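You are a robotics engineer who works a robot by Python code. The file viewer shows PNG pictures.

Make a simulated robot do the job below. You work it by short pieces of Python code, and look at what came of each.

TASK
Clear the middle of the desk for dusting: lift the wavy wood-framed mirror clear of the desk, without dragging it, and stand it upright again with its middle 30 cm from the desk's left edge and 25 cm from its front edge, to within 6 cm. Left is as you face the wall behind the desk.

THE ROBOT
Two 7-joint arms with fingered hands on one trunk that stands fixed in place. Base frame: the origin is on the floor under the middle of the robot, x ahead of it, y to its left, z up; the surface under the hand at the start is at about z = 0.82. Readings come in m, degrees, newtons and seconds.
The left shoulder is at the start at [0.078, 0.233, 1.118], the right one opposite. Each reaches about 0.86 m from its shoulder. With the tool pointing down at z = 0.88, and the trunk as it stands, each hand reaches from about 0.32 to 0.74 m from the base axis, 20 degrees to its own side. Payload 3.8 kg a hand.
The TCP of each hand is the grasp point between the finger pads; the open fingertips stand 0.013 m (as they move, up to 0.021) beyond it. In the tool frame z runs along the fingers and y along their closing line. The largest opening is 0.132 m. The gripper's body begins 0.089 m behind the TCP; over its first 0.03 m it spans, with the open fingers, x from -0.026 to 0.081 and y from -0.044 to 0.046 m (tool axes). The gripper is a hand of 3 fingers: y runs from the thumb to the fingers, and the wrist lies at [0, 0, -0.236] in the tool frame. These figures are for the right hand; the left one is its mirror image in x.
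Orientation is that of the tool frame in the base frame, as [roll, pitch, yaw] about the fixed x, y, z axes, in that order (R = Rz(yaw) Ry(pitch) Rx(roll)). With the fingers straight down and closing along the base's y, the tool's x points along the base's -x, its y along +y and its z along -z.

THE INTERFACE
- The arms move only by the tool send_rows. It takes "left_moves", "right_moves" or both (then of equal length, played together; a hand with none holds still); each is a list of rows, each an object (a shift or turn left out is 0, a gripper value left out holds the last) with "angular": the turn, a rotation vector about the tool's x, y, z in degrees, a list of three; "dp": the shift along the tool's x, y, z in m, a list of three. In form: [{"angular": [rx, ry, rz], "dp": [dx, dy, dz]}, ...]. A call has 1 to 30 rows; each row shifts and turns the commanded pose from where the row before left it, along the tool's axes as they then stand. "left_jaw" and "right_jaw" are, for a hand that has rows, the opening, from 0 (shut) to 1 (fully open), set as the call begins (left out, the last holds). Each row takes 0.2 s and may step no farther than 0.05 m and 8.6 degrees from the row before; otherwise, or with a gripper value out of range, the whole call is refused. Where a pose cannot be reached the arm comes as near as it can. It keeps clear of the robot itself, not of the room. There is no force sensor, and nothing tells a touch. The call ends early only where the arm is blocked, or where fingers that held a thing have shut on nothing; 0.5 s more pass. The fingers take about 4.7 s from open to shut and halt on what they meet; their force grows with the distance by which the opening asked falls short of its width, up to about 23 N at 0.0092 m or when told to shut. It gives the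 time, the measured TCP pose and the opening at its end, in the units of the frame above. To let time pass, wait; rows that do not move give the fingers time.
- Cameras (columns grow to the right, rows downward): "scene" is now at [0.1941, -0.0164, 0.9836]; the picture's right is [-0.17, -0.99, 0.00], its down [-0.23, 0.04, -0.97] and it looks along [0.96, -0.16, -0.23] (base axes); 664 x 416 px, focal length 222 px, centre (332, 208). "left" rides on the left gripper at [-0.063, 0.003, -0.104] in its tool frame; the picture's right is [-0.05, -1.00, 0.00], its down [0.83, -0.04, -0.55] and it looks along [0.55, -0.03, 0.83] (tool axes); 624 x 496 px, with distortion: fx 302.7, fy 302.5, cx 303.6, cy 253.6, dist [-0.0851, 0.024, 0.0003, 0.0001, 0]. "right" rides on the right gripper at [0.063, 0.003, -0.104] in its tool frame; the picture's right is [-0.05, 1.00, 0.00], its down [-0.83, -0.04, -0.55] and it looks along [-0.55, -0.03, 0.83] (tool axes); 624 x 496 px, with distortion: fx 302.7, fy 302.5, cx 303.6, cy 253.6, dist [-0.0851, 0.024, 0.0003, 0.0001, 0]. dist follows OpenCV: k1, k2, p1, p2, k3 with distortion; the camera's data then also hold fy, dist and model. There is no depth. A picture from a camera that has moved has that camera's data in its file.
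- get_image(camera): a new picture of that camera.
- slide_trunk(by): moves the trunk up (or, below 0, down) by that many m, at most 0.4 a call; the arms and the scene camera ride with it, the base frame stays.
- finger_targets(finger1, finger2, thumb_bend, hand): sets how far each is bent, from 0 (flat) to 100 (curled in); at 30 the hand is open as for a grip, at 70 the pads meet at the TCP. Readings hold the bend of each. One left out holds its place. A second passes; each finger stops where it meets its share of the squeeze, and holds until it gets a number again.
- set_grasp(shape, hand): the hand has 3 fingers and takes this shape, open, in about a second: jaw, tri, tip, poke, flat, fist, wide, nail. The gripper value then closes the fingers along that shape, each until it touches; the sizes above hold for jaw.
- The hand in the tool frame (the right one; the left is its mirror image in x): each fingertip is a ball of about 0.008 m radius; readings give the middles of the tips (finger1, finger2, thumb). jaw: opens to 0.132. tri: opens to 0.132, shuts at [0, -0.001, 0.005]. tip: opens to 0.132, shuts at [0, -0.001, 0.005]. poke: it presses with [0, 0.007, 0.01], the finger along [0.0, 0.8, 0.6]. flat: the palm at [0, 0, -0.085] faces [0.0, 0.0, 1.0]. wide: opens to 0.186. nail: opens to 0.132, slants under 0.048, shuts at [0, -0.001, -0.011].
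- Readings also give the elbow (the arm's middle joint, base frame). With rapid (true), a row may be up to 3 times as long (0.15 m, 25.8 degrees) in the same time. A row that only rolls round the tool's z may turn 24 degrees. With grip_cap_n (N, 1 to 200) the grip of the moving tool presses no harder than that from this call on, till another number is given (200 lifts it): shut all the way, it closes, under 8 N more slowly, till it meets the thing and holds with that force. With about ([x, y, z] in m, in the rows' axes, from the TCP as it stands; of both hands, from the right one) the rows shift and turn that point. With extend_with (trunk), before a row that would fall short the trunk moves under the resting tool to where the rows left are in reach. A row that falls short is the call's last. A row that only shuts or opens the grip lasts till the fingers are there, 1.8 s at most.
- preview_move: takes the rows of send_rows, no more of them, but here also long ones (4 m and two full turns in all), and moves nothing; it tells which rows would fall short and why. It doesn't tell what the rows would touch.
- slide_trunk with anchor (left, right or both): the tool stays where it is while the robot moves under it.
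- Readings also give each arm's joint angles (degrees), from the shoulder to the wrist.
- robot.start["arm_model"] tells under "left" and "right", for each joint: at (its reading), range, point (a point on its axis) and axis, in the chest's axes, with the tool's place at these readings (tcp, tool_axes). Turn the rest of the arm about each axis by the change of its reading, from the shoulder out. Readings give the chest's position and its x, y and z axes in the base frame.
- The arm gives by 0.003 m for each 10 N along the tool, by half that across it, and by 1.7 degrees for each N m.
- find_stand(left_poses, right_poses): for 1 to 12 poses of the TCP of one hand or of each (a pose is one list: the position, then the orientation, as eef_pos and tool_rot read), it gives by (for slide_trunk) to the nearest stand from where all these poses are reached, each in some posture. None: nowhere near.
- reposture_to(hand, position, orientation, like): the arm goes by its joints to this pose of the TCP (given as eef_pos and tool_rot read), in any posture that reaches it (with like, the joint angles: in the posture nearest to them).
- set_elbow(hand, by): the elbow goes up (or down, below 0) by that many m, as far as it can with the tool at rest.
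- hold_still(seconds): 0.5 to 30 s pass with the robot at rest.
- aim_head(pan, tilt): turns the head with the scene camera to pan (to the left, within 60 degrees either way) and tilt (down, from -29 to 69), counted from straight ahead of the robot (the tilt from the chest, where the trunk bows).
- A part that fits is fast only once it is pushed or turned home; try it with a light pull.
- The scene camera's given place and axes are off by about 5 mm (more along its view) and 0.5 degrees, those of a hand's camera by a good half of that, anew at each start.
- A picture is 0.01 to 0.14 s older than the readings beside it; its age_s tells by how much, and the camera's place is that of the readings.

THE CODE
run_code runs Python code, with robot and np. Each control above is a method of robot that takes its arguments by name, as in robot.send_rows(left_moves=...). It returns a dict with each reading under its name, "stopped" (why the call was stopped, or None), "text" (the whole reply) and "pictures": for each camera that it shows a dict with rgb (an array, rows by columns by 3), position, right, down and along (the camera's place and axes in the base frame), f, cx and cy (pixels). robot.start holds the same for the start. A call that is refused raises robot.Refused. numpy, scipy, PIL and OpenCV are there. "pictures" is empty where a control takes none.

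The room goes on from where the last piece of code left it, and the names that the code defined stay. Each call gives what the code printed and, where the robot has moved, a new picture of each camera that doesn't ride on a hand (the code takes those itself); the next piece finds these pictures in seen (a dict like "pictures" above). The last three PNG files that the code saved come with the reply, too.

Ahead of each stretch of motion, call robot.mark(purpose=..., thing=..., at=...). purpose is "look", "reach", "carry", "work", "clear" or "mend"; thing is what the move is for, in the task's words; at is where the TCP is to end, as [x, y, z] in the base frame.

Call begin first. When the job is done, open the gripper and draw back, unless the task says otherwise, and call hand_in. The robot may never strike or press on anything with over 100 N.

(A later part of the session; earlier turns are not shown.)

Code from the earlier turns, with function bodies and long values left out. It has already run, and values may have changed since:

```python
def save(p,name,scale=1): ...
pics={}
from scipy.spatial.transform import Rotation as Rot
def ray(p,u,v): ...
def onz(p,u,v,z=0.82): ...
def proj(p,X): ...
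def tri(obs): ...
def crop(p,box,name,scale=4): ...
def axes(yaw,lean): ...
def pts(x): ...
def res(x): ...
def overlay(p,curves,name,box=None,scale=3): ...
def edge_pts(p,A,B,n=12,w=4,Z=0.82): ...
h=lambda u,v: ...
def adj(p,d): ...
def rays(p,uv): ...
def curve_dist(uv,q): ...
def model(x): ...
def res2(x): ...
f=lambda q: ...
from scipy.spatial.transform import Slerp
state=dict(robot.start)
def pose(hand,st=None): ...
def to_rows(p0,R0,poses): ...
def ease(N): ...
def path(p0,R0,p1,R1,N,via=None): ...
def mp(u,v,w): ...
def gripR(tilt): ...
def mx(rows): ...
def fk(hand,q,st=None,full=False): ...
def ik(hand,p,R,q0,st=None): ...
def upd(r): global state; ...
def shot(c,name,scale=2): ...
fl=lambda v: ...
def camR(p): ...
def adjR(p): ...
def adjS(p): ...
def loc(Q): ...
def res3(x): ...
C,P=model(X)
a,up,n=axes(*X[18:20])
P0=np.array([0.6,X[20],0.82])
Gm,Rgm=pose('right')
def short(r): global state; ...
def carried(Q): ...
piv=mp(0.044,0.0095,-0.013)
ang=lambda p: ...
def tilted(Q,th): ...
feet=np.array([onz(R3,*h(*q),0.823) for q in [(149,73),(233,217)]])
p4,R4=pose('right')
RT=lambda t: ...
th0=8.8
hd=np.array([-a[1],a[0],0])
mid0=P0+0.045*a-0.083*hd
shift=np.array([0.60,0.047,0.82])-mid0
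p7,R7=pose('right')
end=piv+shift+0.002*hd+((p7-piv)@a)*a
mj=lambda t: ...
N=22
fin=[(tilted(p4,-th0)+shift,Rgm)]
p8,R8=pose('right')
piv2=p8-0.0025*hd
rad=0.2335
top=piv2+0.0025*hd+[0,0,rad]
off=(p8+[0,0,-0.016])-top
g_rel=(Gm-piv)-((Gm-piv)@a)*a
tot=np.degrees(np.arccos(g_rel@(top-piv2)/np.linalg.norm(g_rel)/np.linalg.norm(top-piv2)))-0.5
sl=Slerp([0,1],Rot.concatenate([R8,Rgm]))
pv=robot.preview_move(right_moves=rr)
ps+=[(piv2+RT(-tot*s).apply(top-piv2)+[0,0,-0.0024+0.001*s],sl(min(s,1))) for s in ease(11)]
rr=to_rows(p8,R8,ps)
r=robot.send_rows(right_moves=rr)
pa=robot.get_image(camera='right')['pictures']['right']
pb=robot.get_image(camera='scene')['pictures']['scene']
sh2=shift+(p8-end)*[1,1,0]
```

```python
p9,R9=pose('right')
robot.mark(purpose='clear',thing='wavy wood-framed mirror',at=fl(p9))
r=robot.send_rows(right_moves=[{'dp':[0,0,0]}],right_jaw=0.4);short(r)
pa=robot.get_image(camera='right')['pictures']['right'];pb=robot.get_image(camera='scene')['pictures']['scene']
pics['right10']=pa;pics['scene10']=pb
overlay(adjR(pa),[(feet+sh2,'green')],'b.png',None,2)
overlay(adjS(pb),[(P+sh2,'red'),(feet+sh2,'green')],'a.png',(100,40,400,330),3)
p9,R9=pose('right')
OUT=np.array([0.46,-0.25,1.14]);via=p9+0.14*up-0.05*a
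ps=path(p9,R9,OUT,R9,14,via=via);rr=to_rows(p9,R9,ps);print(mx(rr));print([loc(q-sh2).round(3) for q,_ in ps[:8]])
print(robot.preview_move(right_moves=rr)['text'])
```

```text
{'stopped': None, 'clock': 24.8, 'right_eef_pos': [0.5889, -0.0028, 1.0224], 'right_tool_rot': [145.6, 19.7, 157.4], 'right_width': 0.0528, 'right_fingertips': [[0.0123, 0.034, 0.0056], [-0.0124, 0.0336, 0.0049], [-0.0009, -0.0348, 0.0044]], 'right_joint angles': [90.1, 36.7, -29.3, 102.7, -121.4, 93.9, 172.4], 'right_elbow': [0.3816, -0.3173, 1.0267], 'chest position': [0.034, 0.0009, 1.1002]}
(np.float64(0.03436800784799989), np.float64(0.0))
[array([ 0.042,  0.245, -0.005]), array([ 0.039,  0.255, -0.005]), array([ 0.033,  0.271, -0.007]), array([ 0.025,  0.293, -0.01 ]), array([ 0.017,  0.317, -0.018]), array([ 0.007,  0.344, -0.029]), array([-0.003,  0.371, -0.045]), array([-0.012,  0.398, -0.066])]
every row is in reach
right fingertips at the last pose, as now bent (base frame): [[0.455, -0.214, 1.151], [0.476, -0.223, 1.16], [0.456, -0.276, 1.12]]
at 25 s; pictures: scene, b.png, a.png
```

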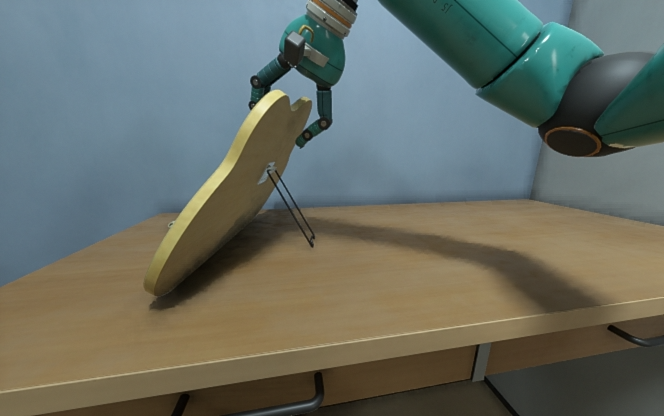

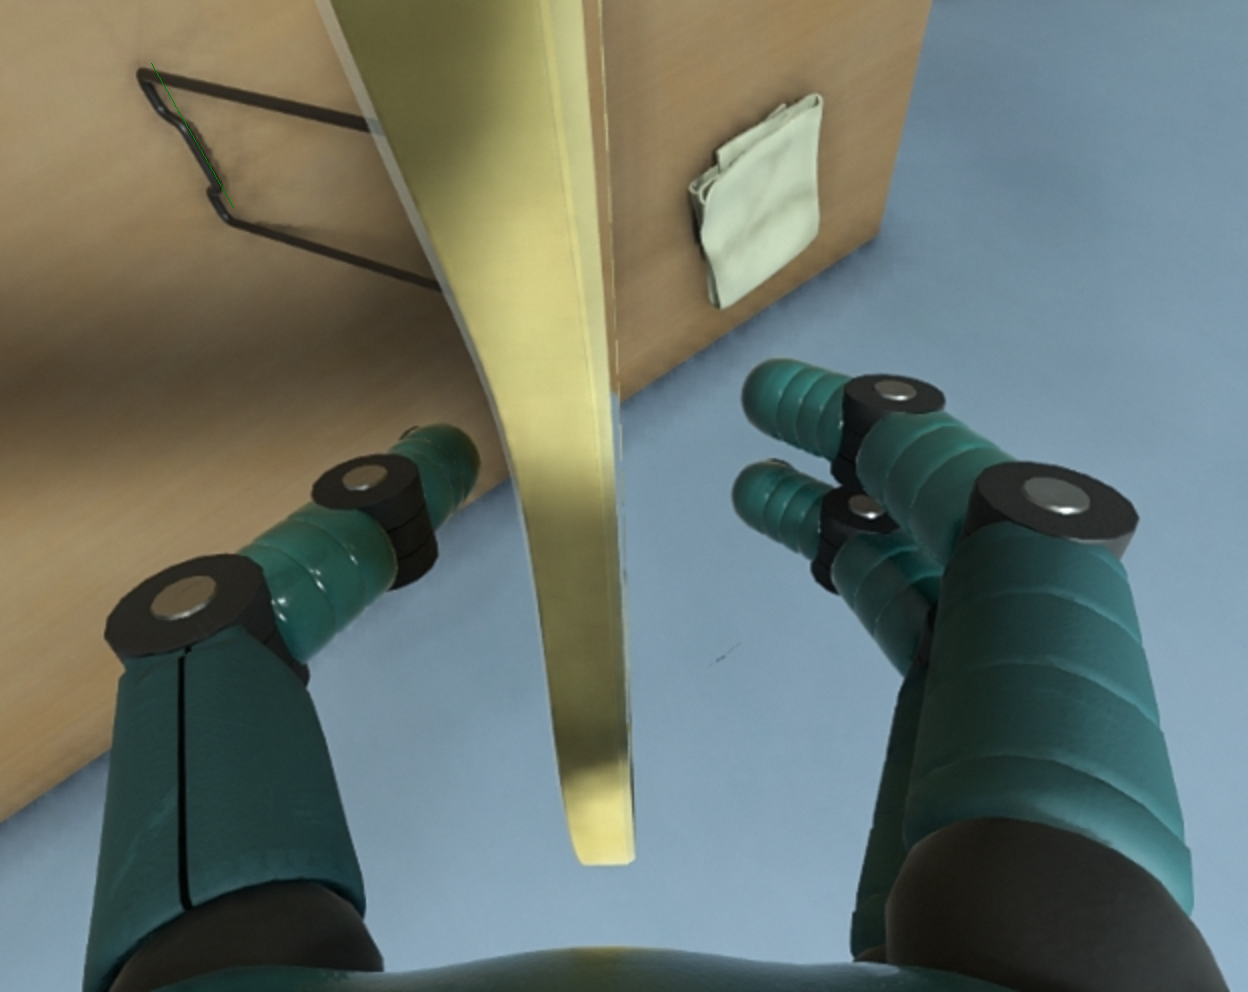

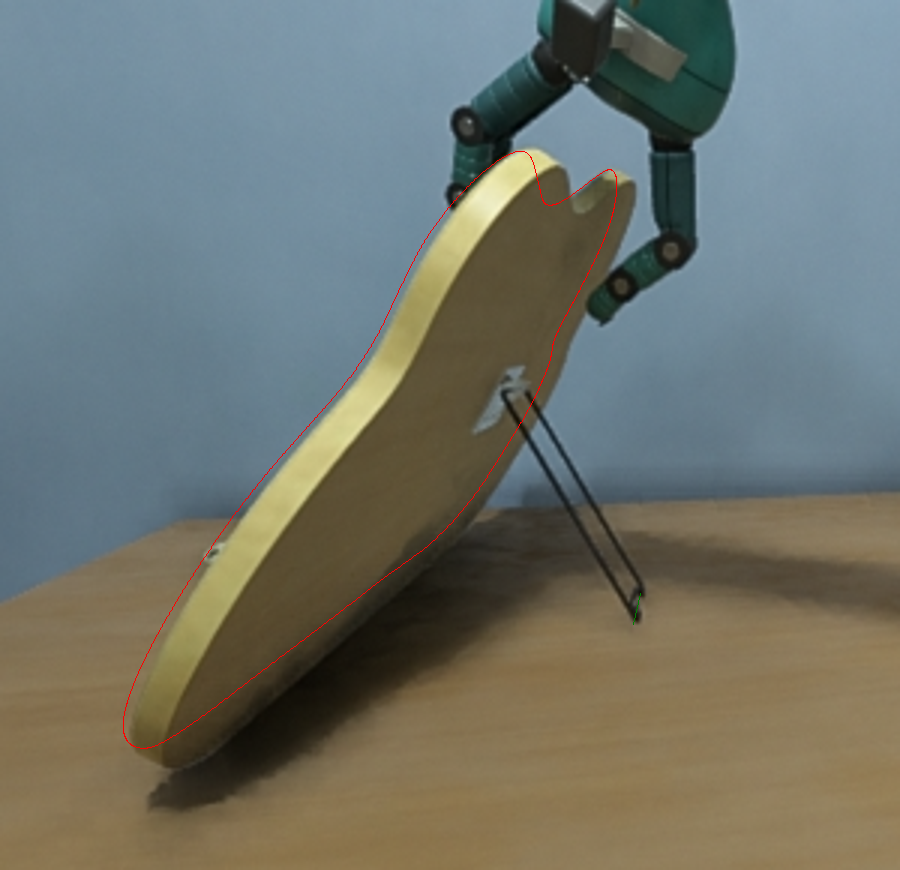

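```python
robot.mark(purpose='clear',thing='wavy wood-framed mirror',at=fl(OUT))
r=robot.send_rows(right_moves=rr,right_jaw=0.9);short(r)
pa=shot('right','right11');pb=robot.get_image(camera='scene')['pictures']['scene']
overlay(adjS(pb),[(P+sh2,'red'),(feet+sh2,'green')],'a.png',(100,40,400,330),3)
R10=adjR(pics['right10'])
f10=np.array([onz(R10,*h(*q),0.823) for q in [(143,75),(228,218)]])
mid=mid0+(f10-feet).mean(0);corner=onz(R10,*h(879,237),0.821)
print('middle',mid,'desk back-left corner',corner,'from left',corner[1]-mid[1],'from front',mid[0]-0.35)
```

```text
{'stopped': None, 'clock': 28.1, 'right_eef_pos': [0.457, -0.2487, 1.1413], 'right_tool_rot': [145.8, 20.3, 157.5], 'right_width': 0.1189, 'right_fingertips': [[0.0119, 0.0669, 0.004], [-0.0121, 0.0674, 0.0052], [0.0001, -0.0691, 0.0051]], 'right_joint angles': [73.8, 76.7, 6.6, 118.7, -80.0, 101.8, 165.3], 'right_elbow': [0.251, -0.5086, 1.0925], 'chest position': [0.0329, -0.0007, 1.1024]}
middle [0.6003 0.0406 0.82  ] desk back-left corner [0.8559 0.3454 0.821 ] from left 0.3047789830197391 from front 0.25033033154389206
at 28 s; pictures: scene, right11.png, a.png
```

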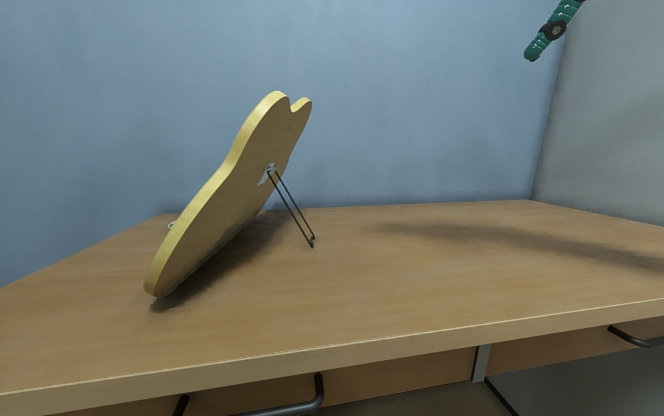

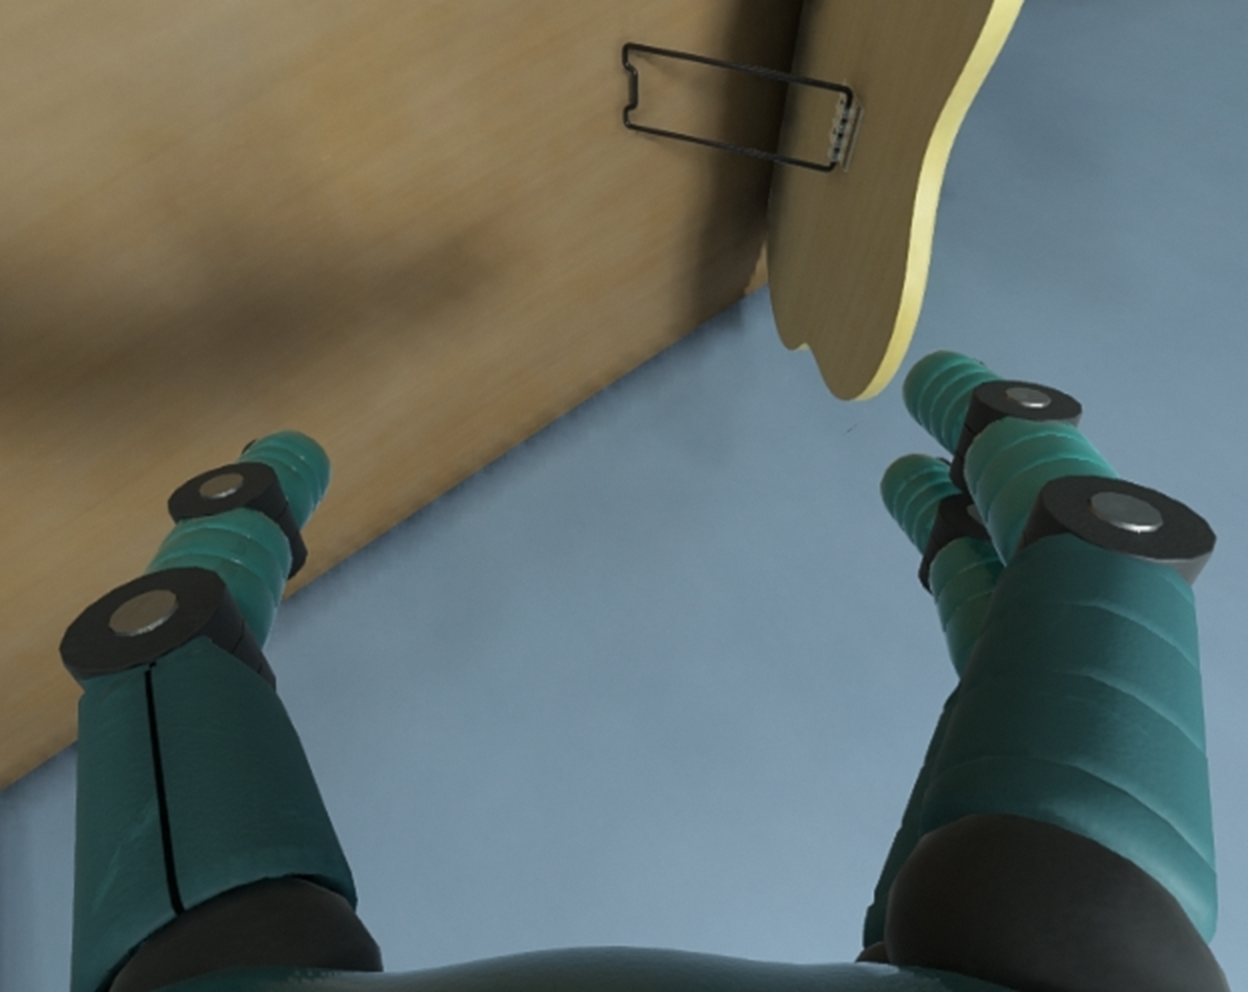

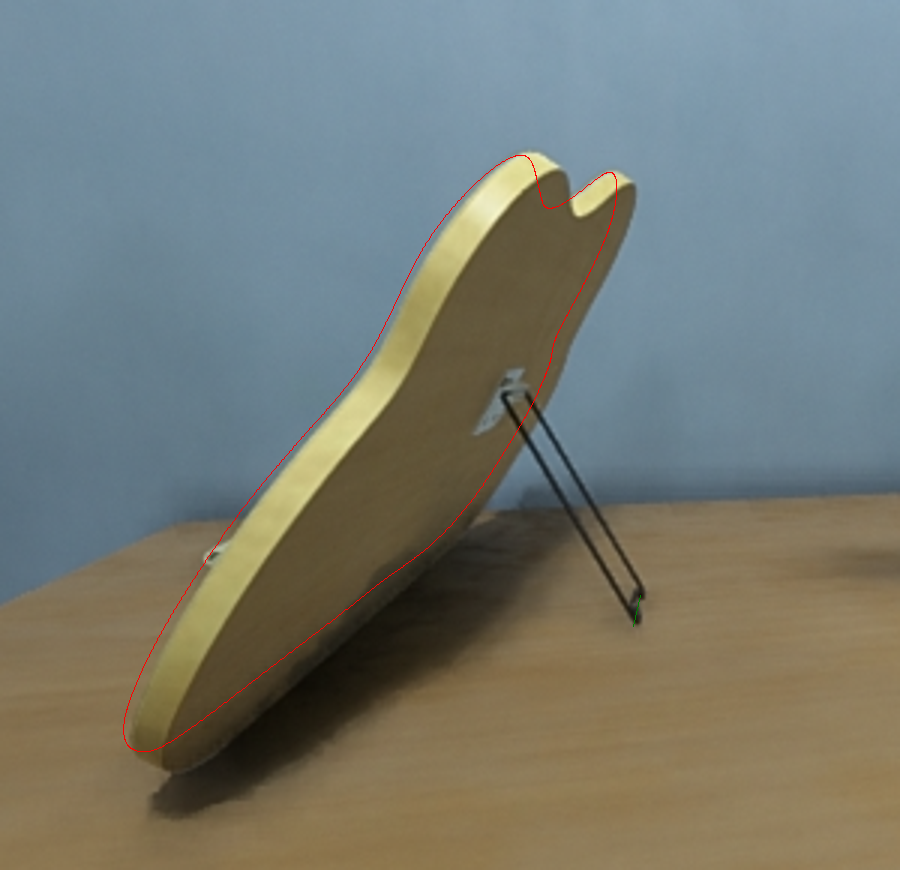

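Request:
hand_in()

```text
Handed in.
```

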